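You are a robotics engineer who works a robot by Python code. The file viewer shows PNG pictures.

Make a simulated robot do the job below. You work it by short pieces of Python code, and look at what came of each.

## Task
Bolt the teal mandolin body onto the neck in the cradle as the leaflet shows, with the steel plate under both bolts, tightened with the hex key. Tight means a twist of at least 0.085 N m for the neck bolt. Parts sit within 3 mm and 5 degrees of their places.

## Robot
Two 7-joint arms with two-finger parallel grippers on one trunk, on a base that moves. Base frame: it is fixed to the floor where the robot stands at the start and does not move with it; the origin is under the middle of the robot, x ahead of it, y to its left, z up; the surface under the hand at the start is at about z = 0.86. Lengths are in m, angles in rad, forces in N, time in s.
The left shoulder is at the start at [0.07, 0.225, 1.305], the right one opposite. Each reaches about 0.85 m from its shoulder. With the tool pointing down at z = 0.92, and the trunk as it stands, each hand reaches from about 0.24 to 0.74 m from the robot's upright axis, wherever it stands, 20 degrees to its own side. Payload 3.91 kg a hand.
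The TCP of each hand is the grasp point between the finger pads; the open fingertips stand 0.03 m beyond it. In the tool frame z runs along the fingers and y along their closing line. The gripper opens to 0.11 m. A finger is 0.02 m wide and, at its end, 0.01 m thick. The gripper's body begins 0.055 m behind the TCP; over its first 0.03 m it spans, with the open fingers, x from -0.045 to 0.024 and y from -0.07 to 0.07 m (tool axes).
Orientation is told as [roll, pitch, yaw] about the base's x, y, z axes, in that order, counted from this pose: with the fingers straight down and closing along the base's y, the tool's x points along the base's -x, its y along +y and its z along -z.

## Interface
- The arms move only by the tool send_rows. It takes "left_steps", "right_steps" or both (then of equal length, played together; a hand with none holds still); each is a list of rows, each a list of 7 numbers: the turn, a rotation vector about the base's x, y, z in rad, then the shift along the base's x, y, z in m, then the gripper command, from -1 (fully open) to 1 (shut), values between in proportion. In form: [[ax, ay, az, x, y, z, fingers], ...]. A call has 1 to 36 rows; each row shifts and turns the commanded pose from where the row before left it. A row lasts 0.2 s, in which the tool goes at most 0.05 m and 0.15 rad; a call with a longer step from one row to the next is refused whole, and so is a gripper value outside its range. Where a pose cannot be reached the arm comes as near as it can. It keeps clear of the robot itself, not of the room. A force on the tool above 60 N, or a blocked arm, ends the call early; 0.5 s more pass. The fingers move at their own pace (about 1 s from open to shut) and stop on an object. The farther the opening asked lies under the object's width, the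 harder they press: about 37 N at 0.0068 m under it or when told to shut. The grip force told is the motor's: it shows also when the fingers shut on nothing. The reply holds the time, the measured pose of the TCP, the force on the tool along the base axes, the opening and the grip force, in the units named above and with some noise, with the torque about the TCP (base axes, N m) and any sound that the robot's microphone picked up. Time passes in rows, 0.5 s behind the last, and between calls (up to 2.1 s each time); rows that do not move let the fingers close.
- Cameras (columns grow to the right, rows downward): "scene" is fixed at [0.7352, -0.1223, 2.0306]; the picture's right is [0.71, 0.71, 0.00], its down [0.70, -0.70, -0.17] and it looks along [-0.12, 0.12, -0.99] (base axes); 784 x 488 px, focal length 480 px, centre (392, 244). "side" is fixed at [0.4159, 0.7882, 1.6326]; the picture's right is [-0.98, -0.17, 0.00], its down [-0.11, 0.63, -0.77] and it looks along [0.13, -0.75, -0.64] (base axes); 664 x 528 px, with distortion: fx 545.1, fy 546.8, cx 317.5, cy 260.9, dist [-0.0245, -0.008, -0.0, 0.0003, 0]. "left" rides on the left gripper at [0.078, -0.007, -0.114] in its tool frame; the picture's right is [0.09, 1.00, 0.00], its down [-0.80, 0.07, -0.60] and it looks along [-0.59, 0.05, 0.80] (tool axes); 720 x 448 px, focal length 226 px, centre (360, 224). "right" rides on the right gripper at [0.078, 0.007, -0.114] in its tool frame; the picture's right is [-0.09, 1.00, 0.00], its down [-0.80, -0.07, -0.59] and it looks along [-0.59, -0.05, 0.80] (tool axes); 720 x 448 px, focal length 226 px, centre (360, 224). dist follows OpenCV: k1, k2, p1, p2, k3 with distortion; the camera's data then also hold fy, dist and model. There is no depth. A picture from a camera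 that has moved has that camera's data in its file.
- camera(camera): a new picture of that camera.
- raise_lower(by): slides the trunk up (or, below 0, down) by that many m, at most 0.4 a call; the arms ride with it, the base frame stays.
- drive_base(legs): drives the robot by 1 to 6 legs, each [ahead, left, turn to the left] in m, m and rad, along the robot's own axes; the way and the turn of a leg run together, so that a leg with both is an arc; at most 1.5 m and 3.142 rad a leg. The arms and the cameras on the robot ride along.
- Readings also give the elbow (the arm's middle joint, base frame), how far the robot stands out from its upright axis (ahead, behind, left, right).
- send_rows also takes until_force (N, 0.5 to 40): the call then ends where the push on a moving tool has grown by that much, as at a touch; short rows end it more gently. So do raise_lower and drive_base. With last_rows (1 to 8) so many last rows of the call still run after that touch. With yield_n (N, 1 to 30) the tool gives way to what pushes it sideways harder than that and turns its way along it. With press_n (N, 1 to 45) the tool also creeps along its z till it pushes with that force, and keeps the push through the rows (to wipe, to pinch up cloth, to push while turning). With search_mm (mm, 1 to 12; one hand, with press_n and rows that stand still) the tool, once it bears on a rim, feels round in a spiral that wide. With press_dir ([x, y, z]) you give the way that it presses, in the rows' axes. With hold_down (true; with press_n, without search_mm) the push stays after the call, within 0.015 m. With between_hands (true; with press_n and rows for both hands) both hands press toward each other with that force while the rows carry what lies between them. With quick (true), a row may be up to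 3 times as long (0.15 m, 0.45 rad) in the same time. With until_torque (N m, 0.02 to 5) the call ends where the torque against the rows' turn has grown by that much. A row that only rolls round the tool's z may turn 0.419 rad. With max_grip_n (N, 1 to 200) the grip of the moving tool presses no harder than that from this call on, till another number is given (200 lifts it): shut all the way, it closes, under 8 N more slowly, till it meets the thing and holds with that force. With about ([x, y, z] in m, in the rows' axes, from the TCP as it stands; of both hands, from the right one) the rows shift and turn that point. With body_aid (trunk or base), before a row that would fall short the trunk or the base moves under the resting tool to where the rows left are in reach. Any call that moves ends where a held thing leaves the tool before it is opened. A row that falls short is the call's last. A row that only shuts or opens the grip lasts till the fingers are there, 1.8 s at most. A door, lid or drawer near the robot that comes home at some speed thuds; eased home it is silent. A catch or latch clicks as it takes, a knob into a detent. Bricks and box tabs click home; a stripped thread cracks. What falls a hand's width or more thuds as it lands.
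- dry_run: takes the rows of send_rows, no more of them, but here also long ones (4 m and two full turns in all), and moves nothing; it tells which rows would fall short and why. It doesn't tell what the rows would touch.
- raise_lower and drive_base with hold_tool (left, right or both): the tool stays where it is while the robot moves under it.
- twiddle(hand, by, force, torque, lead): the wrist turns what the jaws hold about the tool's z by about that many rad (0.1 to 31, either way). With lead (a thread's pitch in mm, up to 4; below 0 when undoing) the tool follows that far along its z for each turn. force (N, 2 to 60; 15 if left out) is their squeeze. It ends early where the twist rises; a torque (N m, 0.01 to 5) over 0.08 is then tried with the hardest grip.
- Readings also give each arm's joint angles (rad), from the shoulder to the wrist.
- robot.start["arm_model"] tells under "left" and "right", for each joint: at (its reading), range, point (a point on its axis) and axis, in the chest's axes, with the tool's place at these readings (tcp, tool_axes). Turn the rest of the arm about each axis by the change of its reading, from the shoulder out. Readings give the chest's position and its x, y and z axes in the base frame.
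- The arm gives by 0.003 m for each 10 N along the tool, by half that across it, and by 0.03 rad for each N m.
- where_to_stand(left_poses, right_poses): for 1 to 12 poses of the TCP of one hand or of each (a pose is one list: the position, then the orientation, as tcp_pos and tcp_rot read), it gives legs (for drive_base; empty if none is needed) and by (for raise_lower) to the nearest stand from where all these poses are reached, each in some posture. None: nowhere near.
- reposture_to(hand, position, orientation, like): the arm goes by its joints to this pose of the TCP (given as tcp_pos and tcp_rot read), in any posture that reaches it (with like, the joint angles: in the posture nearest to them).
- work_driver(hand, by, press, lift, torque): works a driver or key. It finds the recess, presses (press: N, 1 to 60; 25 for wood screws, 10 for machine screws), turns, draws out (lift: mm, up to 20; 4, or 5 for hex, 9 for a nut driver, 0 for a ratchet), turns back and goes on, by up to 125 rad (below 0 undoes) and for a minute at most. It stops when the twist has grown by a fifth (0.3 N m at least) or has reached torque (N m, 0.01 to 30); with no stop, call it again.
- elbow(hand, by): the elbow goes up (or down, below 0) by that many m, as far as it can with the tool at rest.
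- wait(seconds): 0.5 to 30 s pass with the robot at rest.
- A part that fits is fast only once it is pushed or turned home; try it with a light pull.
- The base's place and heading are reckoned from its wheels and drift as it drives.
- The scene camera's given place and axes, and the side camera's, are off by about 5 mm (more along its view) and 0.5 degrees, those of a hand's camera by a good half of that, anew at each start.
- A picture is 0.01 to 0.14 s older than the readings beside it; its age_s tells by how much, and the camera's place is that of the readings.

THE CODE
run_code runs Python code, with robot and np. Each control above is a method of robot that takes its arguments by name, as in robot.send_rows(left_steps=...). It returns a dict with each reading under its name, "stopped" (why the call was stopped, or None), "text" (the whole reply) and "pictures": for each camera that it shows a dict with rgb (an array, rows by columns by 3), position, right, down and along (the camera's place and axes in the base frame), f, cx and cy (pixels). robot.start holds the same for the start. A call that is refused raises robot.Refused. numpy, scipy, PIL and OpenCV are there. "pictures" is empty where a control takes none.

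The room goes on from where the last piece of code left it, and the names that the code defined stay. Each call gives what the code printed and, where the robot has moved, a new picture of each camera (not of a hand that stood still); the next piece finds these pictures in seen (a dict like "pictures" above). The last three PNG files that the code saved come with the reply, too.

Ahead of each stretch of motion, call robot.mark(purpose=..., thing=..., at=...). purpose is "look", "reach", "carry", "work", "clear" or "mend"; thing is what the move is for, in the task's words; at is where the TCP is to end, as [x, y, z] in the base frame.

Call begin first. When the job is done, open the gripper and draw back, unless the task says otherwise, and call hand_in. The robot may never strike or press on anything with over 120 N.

Request:
begin()

```text
The code runs in /workdir/runs/start0.
time: 0.0
left_tcp_pos: [0.4886, 0.1508, 1.2079]
left_tcp_rot: [0.002, 0.0, 0.0]
left_contact_force: [0.3, 0.4, 0.0]
left_wrist_torque: [0.02, 0.0, 0.0]
left_opening: 0.1099
left_grasp_force: 0.1
left_joint angles: [2.29, 0.527, -2.012, 1.688, -1.463, 0.595, 2.627]
left_elbow: [0.2786, 0.3599, 1.478]
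right_tcp_pos: [0.4645, -0.3293, 1.1954]
right_tcp_rot: [-0.001, 0.001, 0.0]
right_contact_force: [-1.4, 0.2, -0.2]
right_wrist_torque: [0.0, 0.0, 0.0]
right_opening: 0.1099
right_grasp_force: 0.0
right_joint angles: [-0.459, 2.358, 0.534, 1.81, -1.302, 0.644, 2.292]
right_elbow: [0.1848, -0.4298, 1.4952]
trunk travel left (down, up): [-0.8, 0.14]
robot x, y, heading: [-0.0023, 0.0026, 0.003]
stands out: [0.54, 0.265, 0.435, 0.512]
chest position: [0.0045, -0.0012, 1.3041]
chest axes: [[1.0, 0.0, -0.004], [0.0, 1.0, 0.0007], [0.004, -0.0007, 1.0]]
at 0 s; pictures: scene, right, left, side
```

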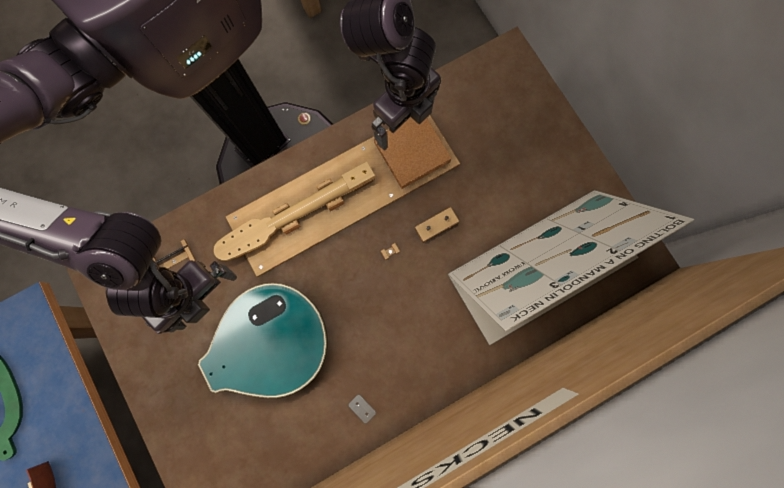

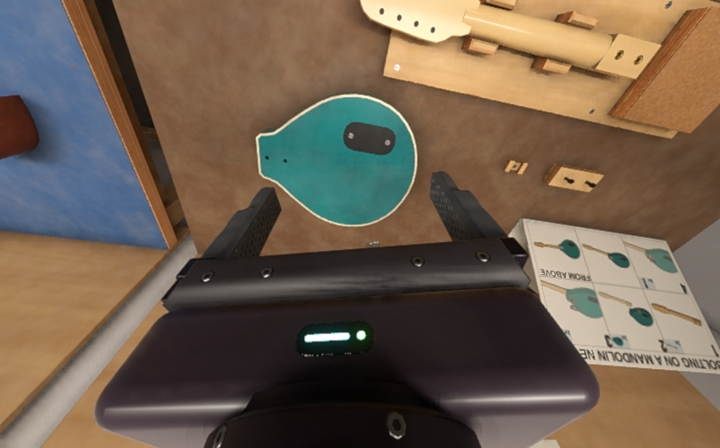

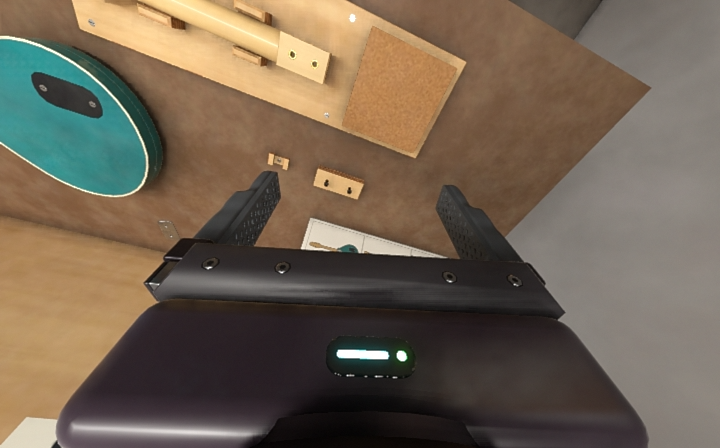

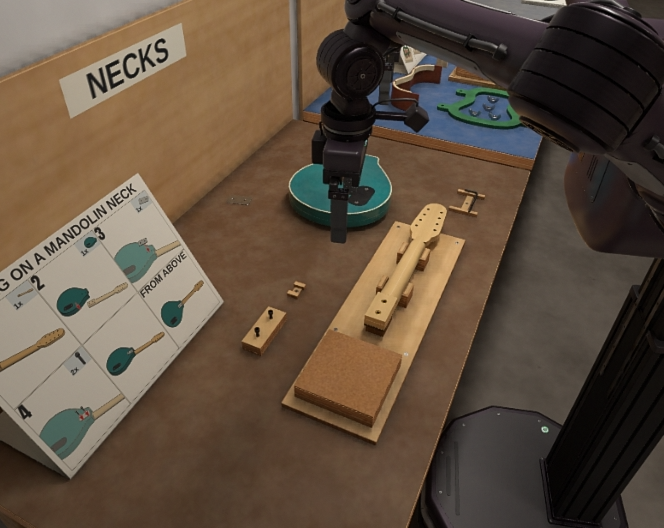

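```python
from PIL import Image
import cv2
P=robot.start['pictures']
print(robot.start.keys())
for k,v in P.items(): print(k,{a:b for a,b in v.items() if a!='rgb'})
def crop(rgb,box,s,name,rot=0):
    im=Image.fromarray(rgb).crop(box)
    im=im.resize((int(im.width*s),int(im.height*s)),Image.LANCZOS)
    if rot: im=im.rotate(rot,expand=True,resample=Image.BICUBIC)
    im.save(name)
crop(P['side']['rgb'],(0,160,240,490),4,'a.png')
crop(P['scene']['rgb'],(440,175,700,350),5,'b.png',rot=160)
crop(P['right']['rgb'],(510,205,720,385),6,'c.png',rot=180)
print(robot.start['arm_model'])
```

```text
dict_keys(['stopped', 'text', 'time', 'left_tcp_pos', 'left_tcp_rot', 'left_contact_force', 'left_wrist_torque', 'left_opening', 'left_grasp_force', 'left_joint angles', 'left_elbow', 'right_tcp_pos', 'right_tcp_rot', 'right_contact_force', 'right_wrist_torque', 'right_opening', 'right_grasp_force', 'right_joint angles', 'right_elbow', 'trunk travel left (down, up)', 'robot x, y, heading', 'stands out', 'chest position', 'chest axes', 'pictures', 'arm_model'])
scene {'position': array([ 0.7352, -0.1223,  2.0306]), 'right': array([0.7077, 0.7065, 0.    ]), 'down': array([ 0.6965, -0.6977, -0.1676]), 'along': array([-0.1184,  0.1186, -0.9859]), 'f': 480.4, 'cx': 392.0, 'cy': 244.0, 'age_s': 0.094}
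right {'position': array([ 0.3869, -0.3226,  1.3087]), 'right': array([8.580e-02, 9.963e-01, 1.000e-04]), 'down': array([ 0.8023, -0.0692,  0.5929]), 'along': array([ 0.5908, -0.0507, -0.8053]), 'f': 225.8, 'cx': 360.0, 'cy': 224.0, 'age_s': 0.099}
left {'position': array([0.413 , 0.1426, 1.3213]), 'right': array([-0.0885,  0.996 ,  0.0011]), 'down': array([0.8021, 0.0706, 0.593 ]), 'along': array([ 0.5906,  0.0534, -0.8052]), 'f': 225.8, 'cx': 360.0, 'cy': 224.0, 'age_s': 0.087}
side {'position': array([0.4159, 0.7882, 1.6326]), 'right': array([-0.9847, -0.1742,  0.    ]), 'down': array([-0.112 ,  0.6329, -0.7661]), 'along': array([ 0.1335, -0.7544, -0.6428]), 'f': 545.1, 'cx': 317.5, 'cy': 260.9, 'fy': 546.8, 'dist': array([-0.0245, -0.008 , -0.    ,  0.0003,  0.    ]), 'model': 'radial', 'age_s': 0.095}
{'left': {'at': [2.28987, 0.52657, -2.01219, 1.68738, -1.46171, 0.59551, 2.62602], 'range': [[-1.15192, 2.96706], [-0.40143, 2.56563], [-2.56563, 2.56563], [0.03491, 2.51327], [-1.46608, 1.46608], [-2.00713, 2.00713], [-3.00197, 3.00197]], 'point': [[0.0648, 0.1559, 0.0003], [0.0648, 0.2259, 0.0003], [0.1231, 0.2712, 0.0518], [0.2717, 0.3612, 0.1714], [0.441, 0.1314, 0.1584], [0.478, 0.1521, 0.0965], [0.4784, 0.1521, 0.0415]], 'axis': [[0.0, -1.0, 0.0007], [-0.6617, 0.0005, 0.7498], [-0.6482, -0.503, -0.5717], [0.4373, 0.3688, -0.8202], [-0.7163, -0.4086, -0.5656], [-0.4929, 0.8701, -0.0043], [-0.0071, 0.0009, 1.0]], 'slides': [False, False, False, False, False, False, False], 'tcp': [0.4794, 0.1519, -0.0935], 'tool_axes': [[-1.0, 0.0001, -0.0071], [0.0002, 1.0, -0.0009], [0.0071, -0.0009, -1.0]]}, 'right': {'at': [-0.45989, 2.35811, 0.5332, 1.80921, -1.30271, 0.64472, 2.29144], 'range': [[-1.15192, 2.96706], [-0.40143, 2.56563], [-2.56563, 2.56563], [0.03491, 2.51327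], [-1.46608, 1.46608], [-2.00713, 2.00713], [-3.00197, 3.00197]], 'point': [[0.0648, -0.1541, 0.0006], [0.0648, -0.2241, 0.0006], [0.0928, -0.2875, 0.0579], [0.177, -0.4284, 0.1905], [0.4243, -0.2932, 0.1438], [0.4545, -0.3271, 0.0841], [0.4549, -0.3272, 0.0291]], 'axis': [[0.0, -1.0, 0.0007], [-0.8979, 0.0003, 0.4402], [0.3119, -0.7053, 0.6366], [-0.1889, 0.6107, 0.769], [0.523, -0.6003, 0.6051], [0.7514, 0.6599, 0.0051], [0.0073, -0.0006, -1.0]], 'slides': [False, False, False, False, False, False, False], 'tcp': [0.4558, -0.3273, -0.1059], 'tool_axes': [[-1.0, 0.0, -0.0073], [0.0, 1.0, -0.0006], [0.0073, -0.0006, -1.0]]}}
at 0 s; pictures: a.png, b.png, c.png
```

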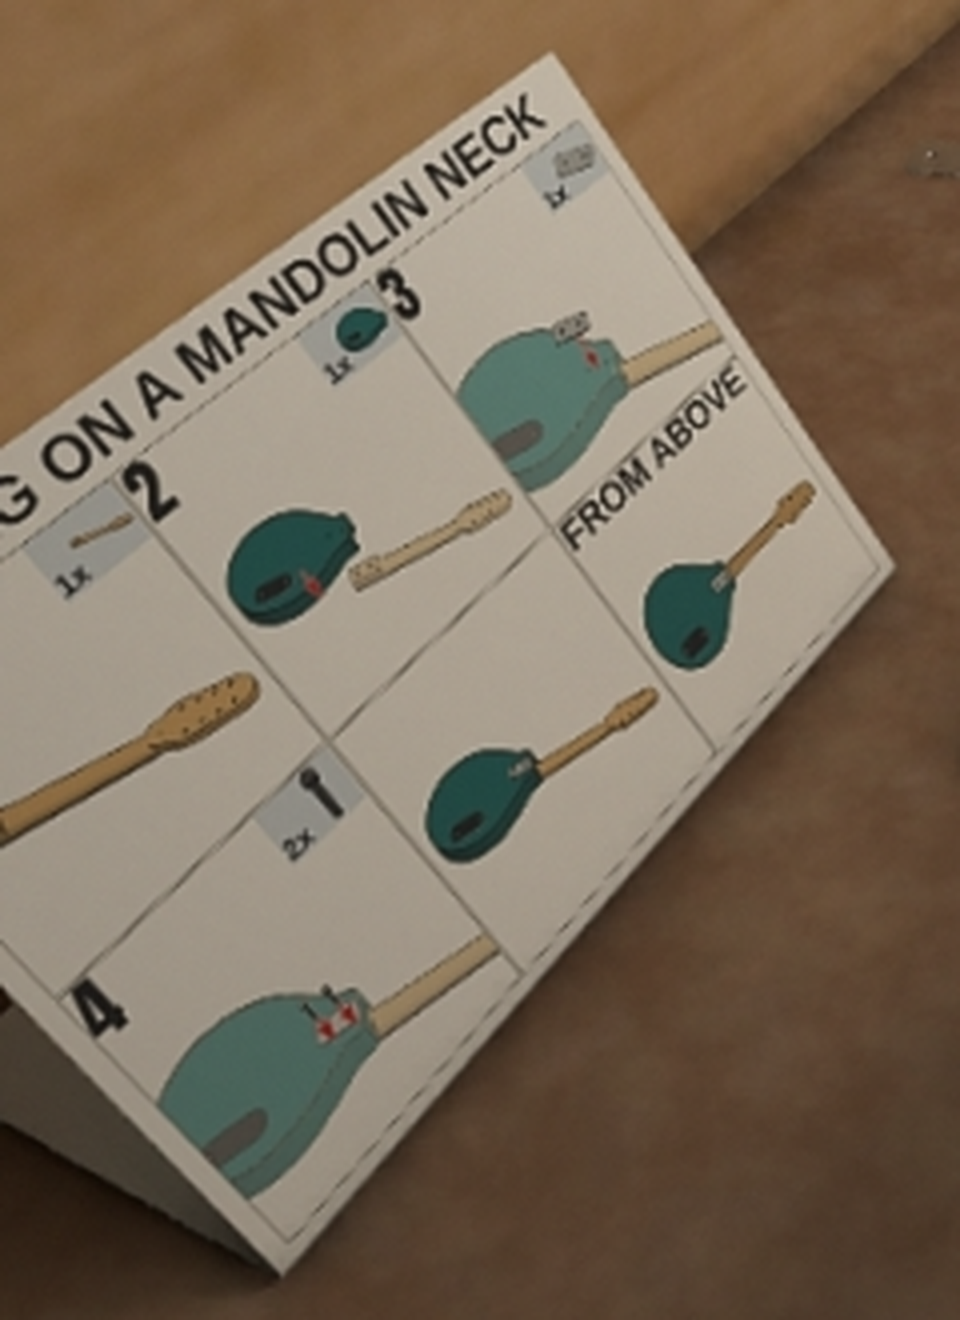

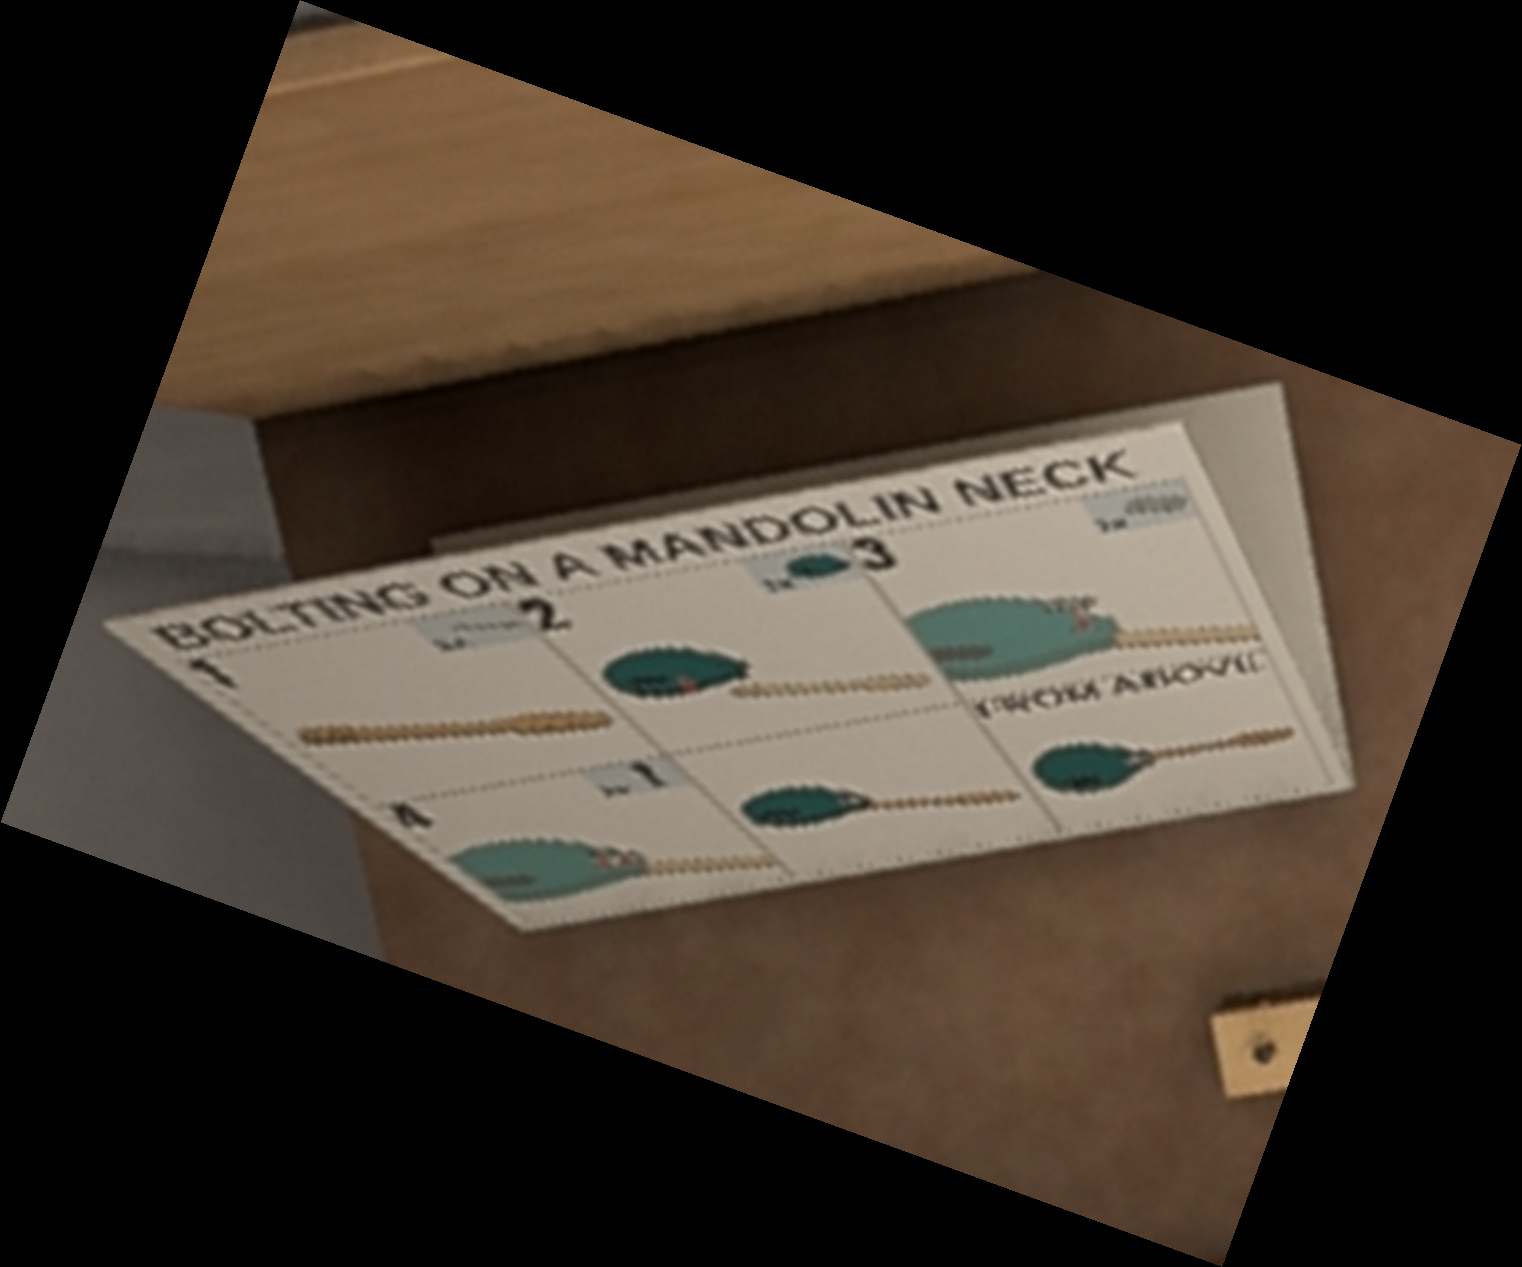

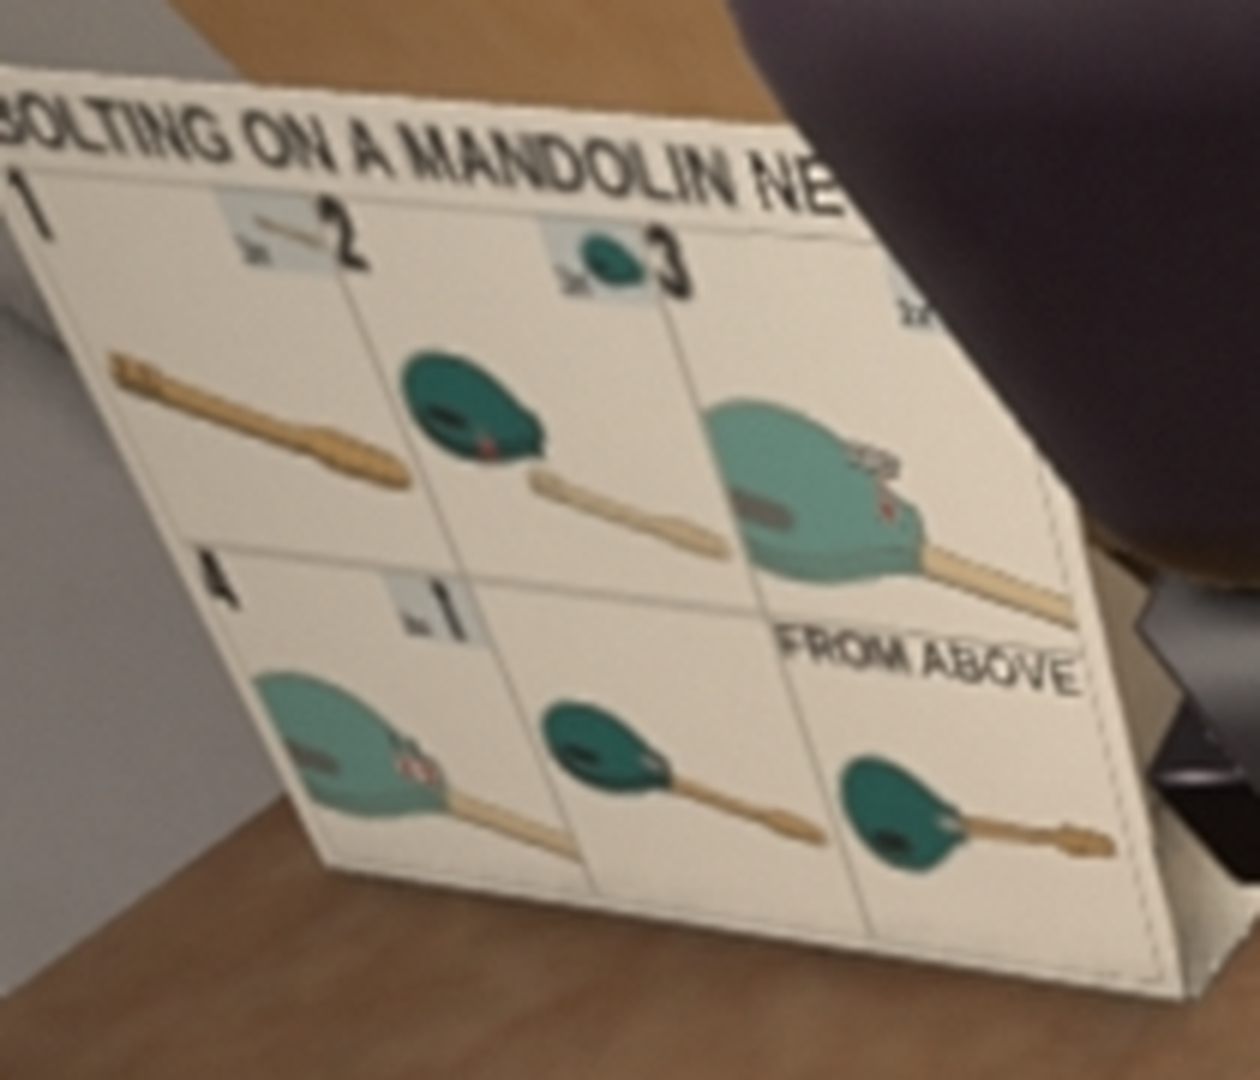

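```python
crop(P['side']['rgb'],(210,130,510,450),4,'a.png')
crop(P['scene']['rgb'],(130,110,480,440),4,'b.png')
crop(P['left']['rgb'],(130,0,480,260),4,'c.png')
```

```text
at 0 s; pictures: a.png, b.png, c.png
```

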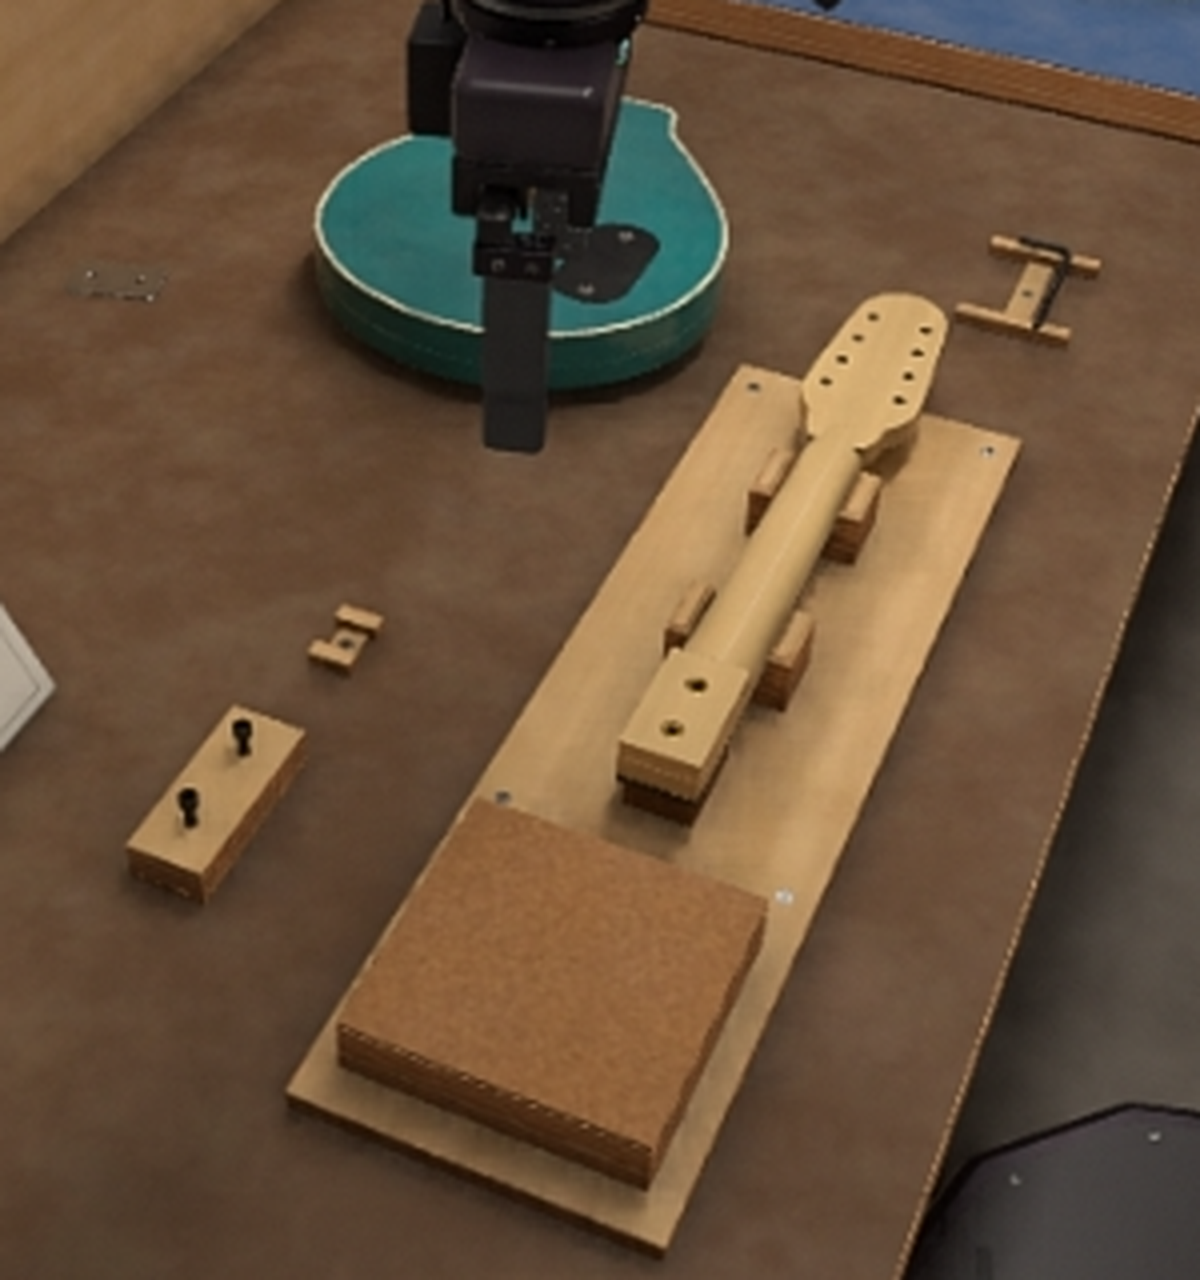

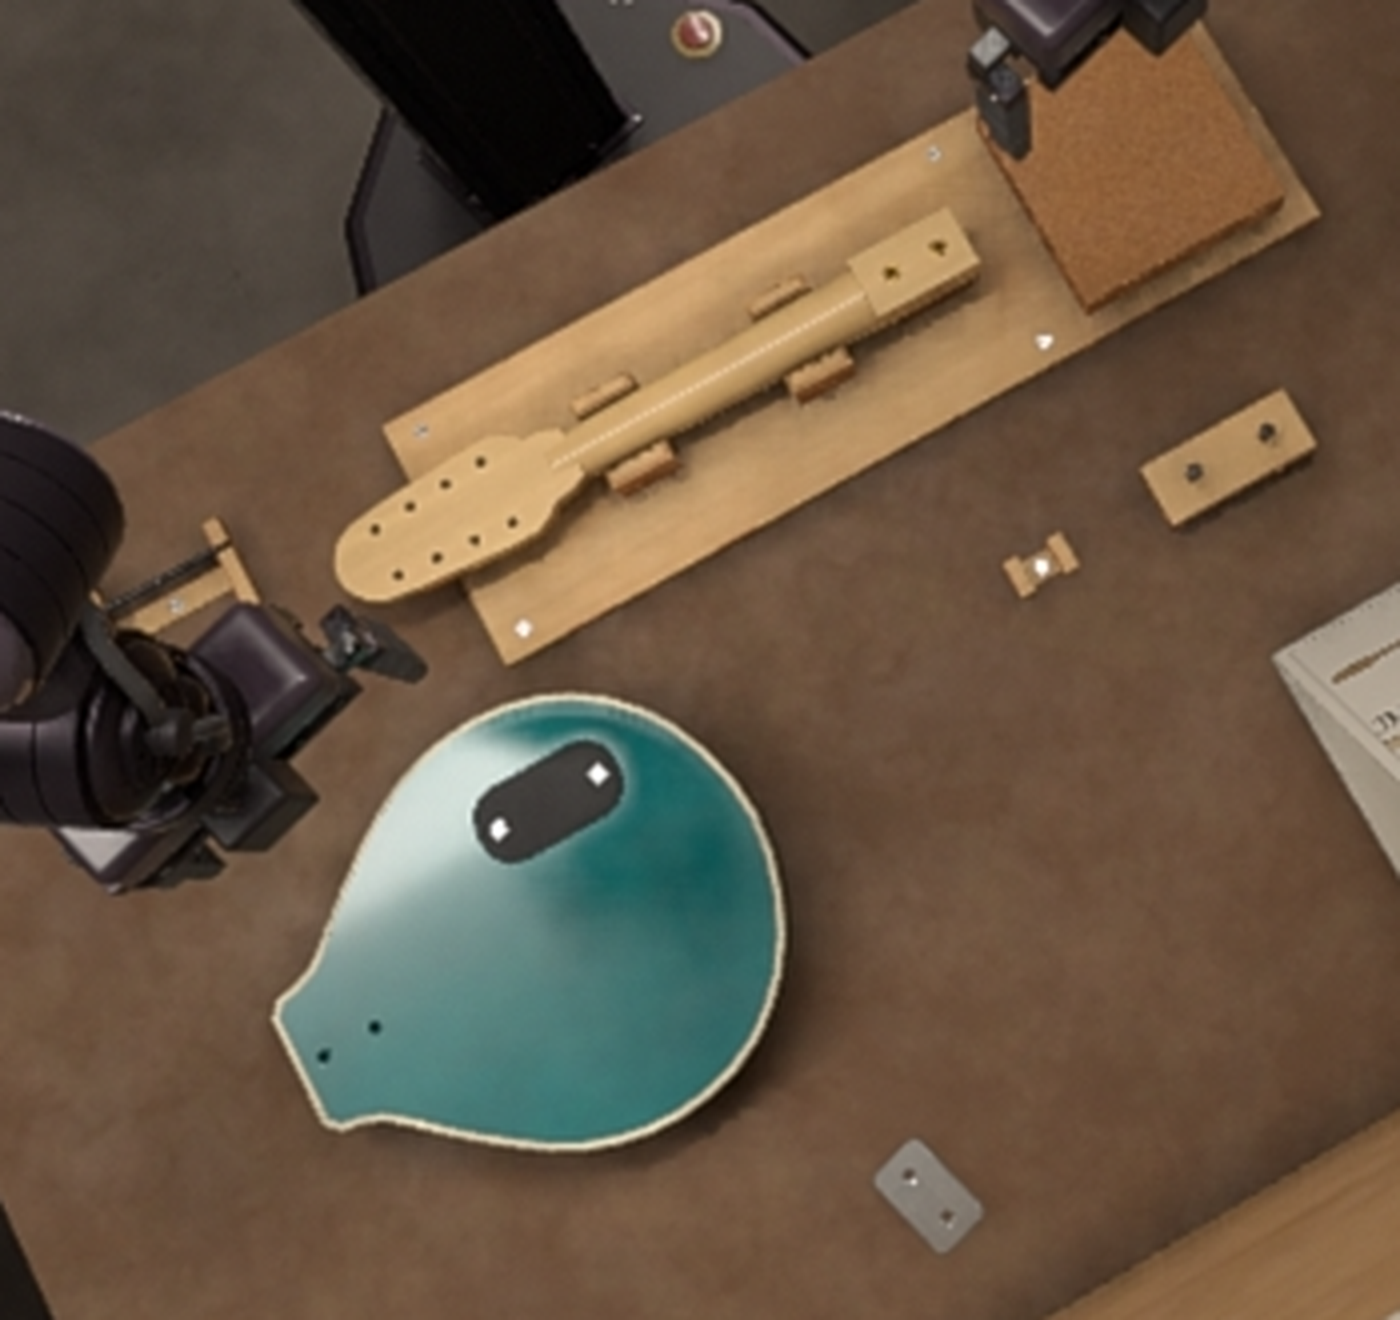

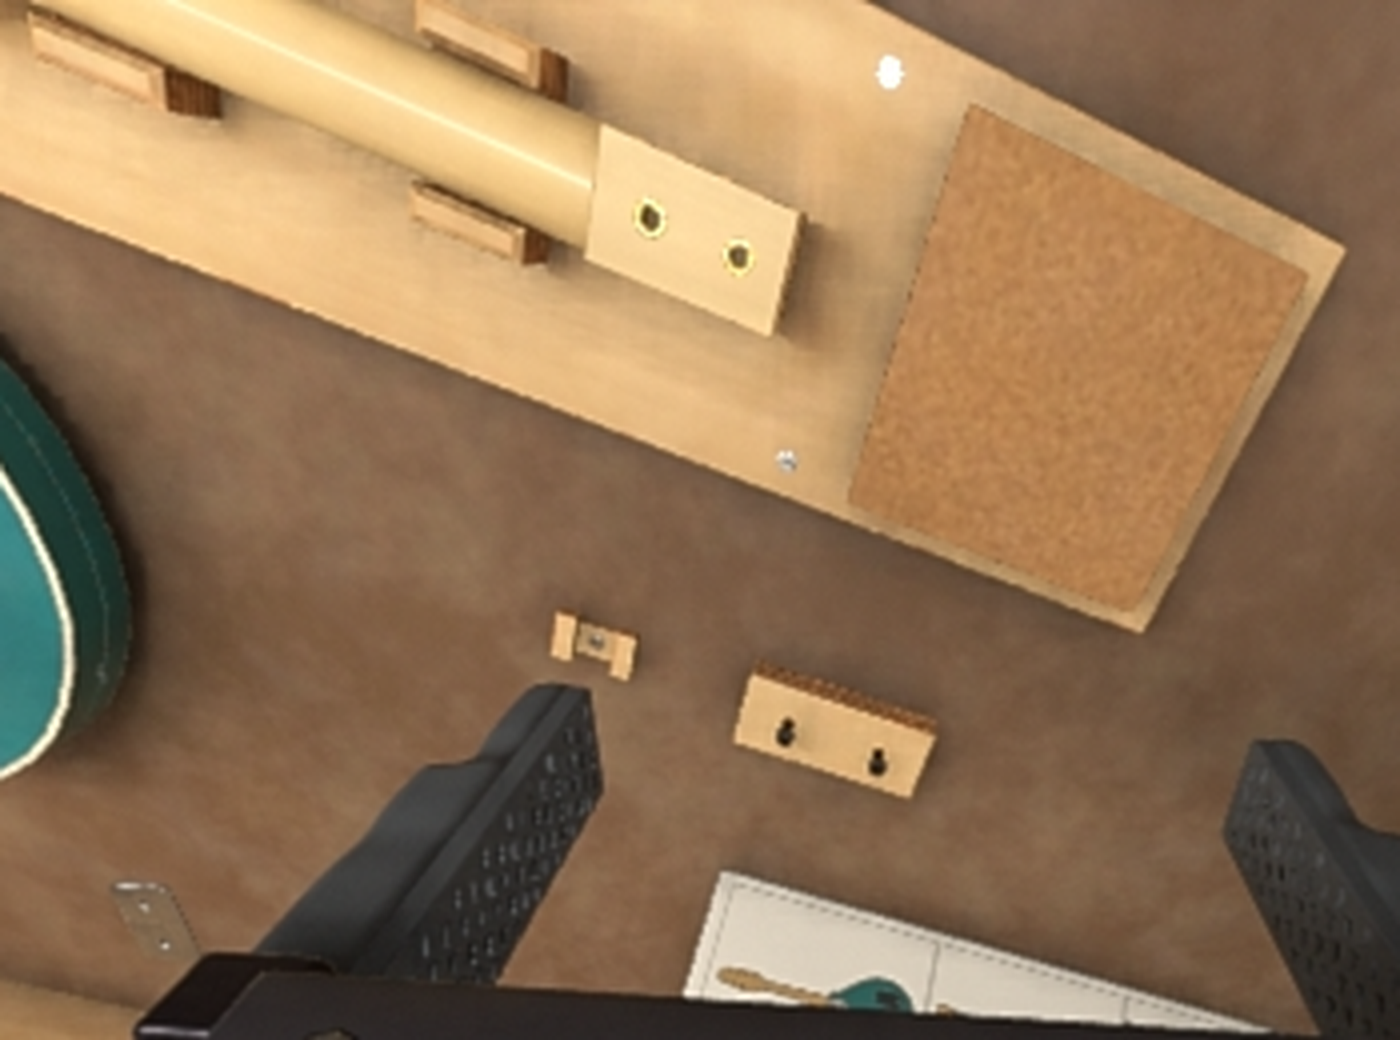

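```python
from scipy.spatial.transform import Rotation as Rot
from scipy.optimize import least_squares
np.set_printoptions(precision=4,suppress=True,linewidth=150)
def grab(cam,n=4):
    ims=[]
    for i in range(n):
        r=robot.camera(camera=cam); p=r['pictures'][cam]; ims.append(p['rgb'].astype(float))
    q=dict(p); q['rgb']=np.clip(np.mean(ims,0)+.5,0,255).astype(np.uint8); q['r']={k:v for k,v in r.items() if k!='pictures'}
    return q
def ray(c,uv):
    u,v=uv
    if 'dist' in c:
        K=np.array([[c['f'],0,c['cx']],[0,c['fy'],c['cy']],[0,0,1]])
        x,y=cv2.undistortPoints(np.array([[[u,v]]],float),K,np.array(c['dist'],float))[0,0]
    else:
        x,y=(u-c['cx'])/c['f'],(v-c['cy'])/c['f']
    d=x*c['right']+y*c['down']+c['along']
    return np.array(c['position']),d/np.linalg.norm(d)
def onz(c,uv,z):
    o,d=ray(c,uv); return o+d*(z-o[2])/d[2]
def proj(c,p):
    d=np.asarray(p,float)-c['position']; z=d@c['along']; x=d@c['right']/z; y=d@c['down']/z
    if 'dist' in c:
        k=c['dist']; r2=x*x+y*y; s=1+k[0]*r2+k[1]*r2*r2
        xx=x*s+2*k[2]*x*y+k[3]*(r2+2*x*x); yy=y*s+k[2]*(r2+2*y*y)+2*k[3]*x*y
        return np.stack([c['cx']+c['f']*xx,c['cy']+c['fy']*yy],-1)
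    return np.stack([c['cx']+c['f']*x,c['cy']+c['f']*y],-1)
def tri(obs):
    A=np.zeros((3,3));b=np.zeros(3)
    for c,uv in obs:
        o,d=ray(c,uv); M=np.eye(3)-np.outer(d,d); A+=M;b+=M@o
    p=np.linalg.solve(A,b)
    return p,[np.round(proj(c,p)-uv,1) for c,uv in obs]
from PIL import ImageDraw
def zoom(c,box,s,name=None,pts=(),step=10):
    rgb=c['rgb'] if isinstance(c,dict) else c
    im=Image.fromarray(rgb).crop(box)
    im=im.resize((im.width*s,im.height*s),Image.BICUBIC)
    d=ImageDraw.Draw(im)
    for u in range((box[0]//step+1)*step,box[2],step):
        x=(u-box[0]+.5)*s; d.line([x,0,x,8],fill=(255,255,0)); d.text((x+2,8),str(u),fill=(255,255,0))
    for v in range((box[1]//step+1)*step,box[3],step):
        y=(v-box[1]+.5)*s; d.line([0,y,8,y],fill=(255,255,0)); d.text((10,y-5),str(v),fill=(255,255,0))
    for p in pts:
        x,y=(p[0]-box[0]+.5)*s,(p[1]-box[1]+.5)*s
        d.line([x-5,y,x+5,y],fill=(255,0,0)); d.line([x,y-5,x,y+5],fill=(255,0,0))
    if name: im.save(name)
    return im
def mosaic(ims,name,cols=2):
    w=max(i.width for i in ims);h=max(i.height for i in ims); rows=(len(ims)+cols-1)//cols
    M=Image.new('RGB',(w*cols,h*rows))
    for k,i in enumerate(ims): M.paste(i,((k%cols)*w,(k//cols)*h))
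    M.save(name)
S0={c:grab(c,5) for c in ['scene','side','left','right']}
print(S0['right']['r']['text'])
mosaic([zoom(S0['side'],(435,175,495,225),12),zoom(S0['scene'],(145,230,205,280),12),zoom(S0['side'],(235,275,315,360),8),zoom(S0['left'],(260,140,370,205),6)],'a.png')
zoom(S0['right'],(240,0,720,260),3,'b.png',step=20)
```

```text
taken
at 0 s; pictures: a.png, b.png
```

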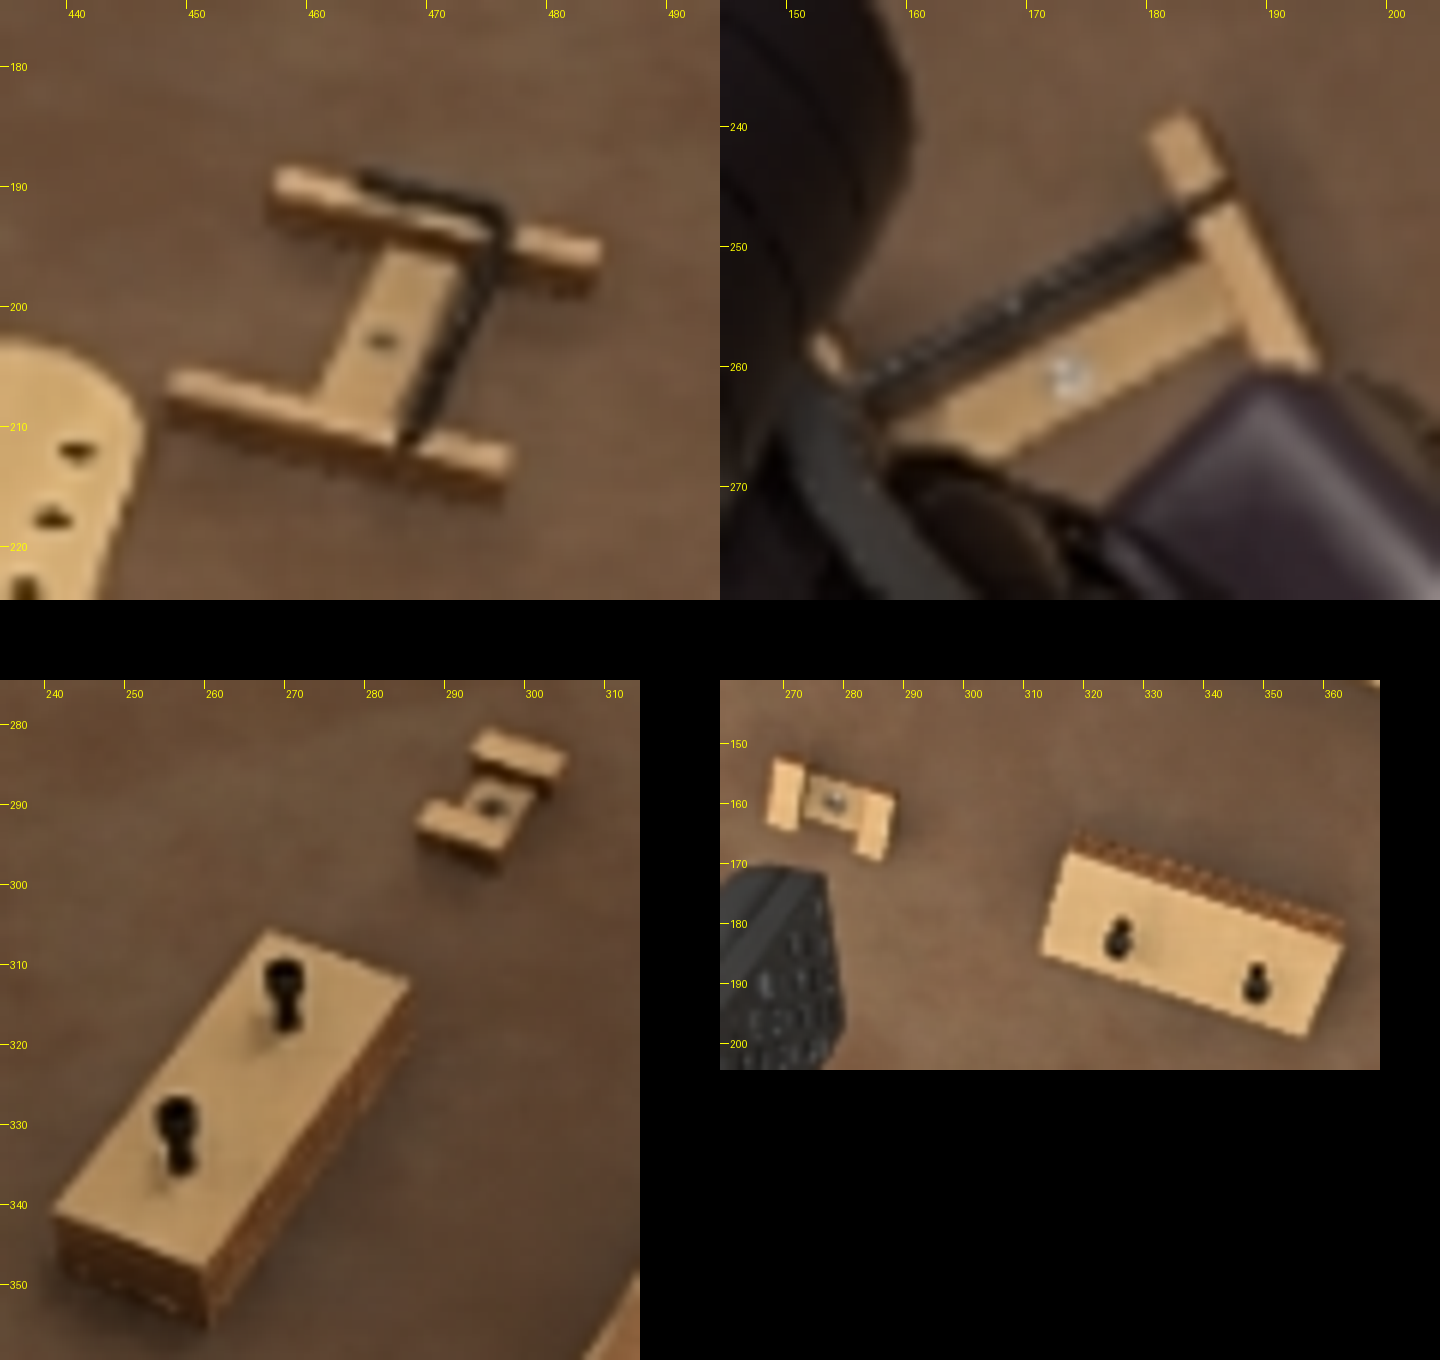

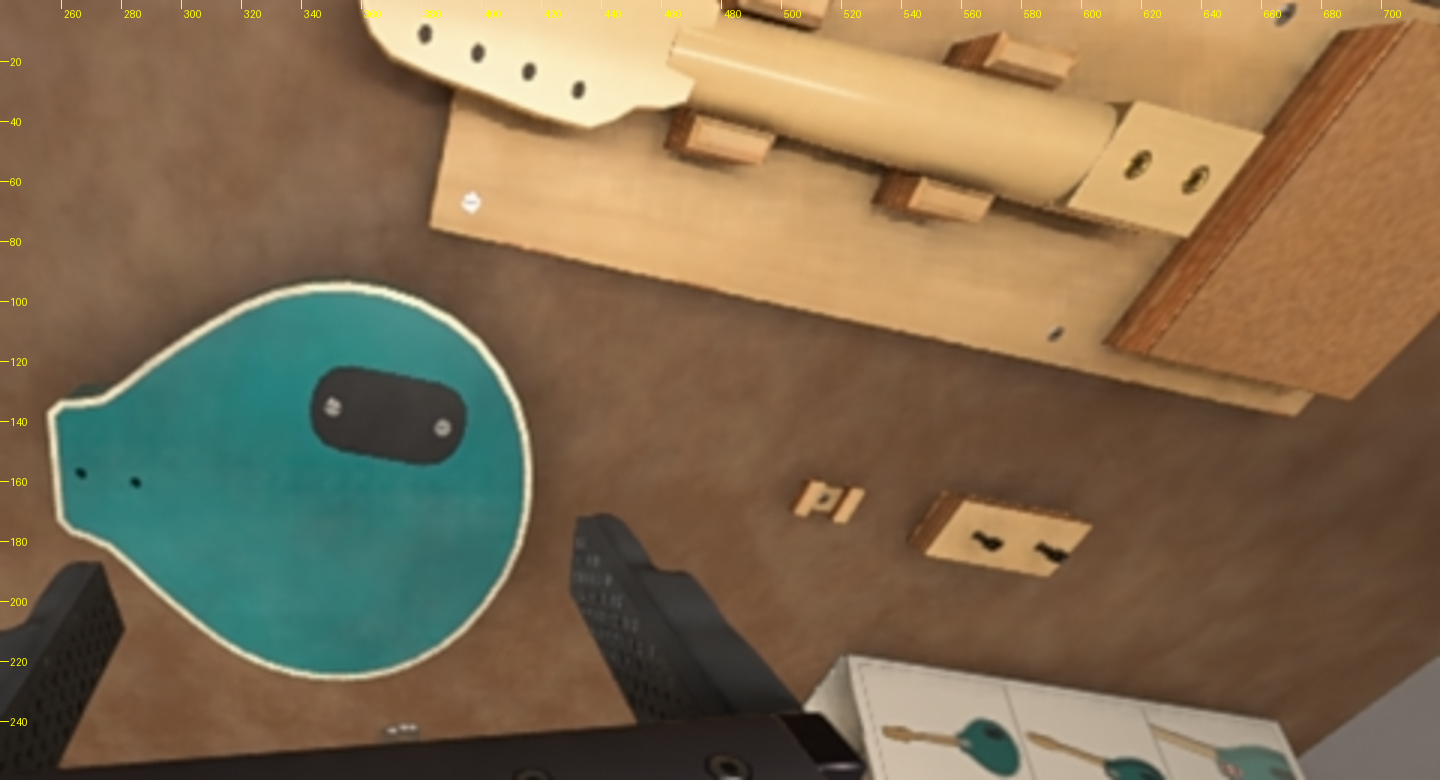

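```python
zoom(S0['scene'],(330,110,470,270),9,'a.png')
zoom(S0['left'],(255,5,475,210),6,'b.png')
zoom(S0['side'],(230,270,430,450),7,'c.png')
```

```text
at 0 s; pictures: a.png, b.png, c.png
```

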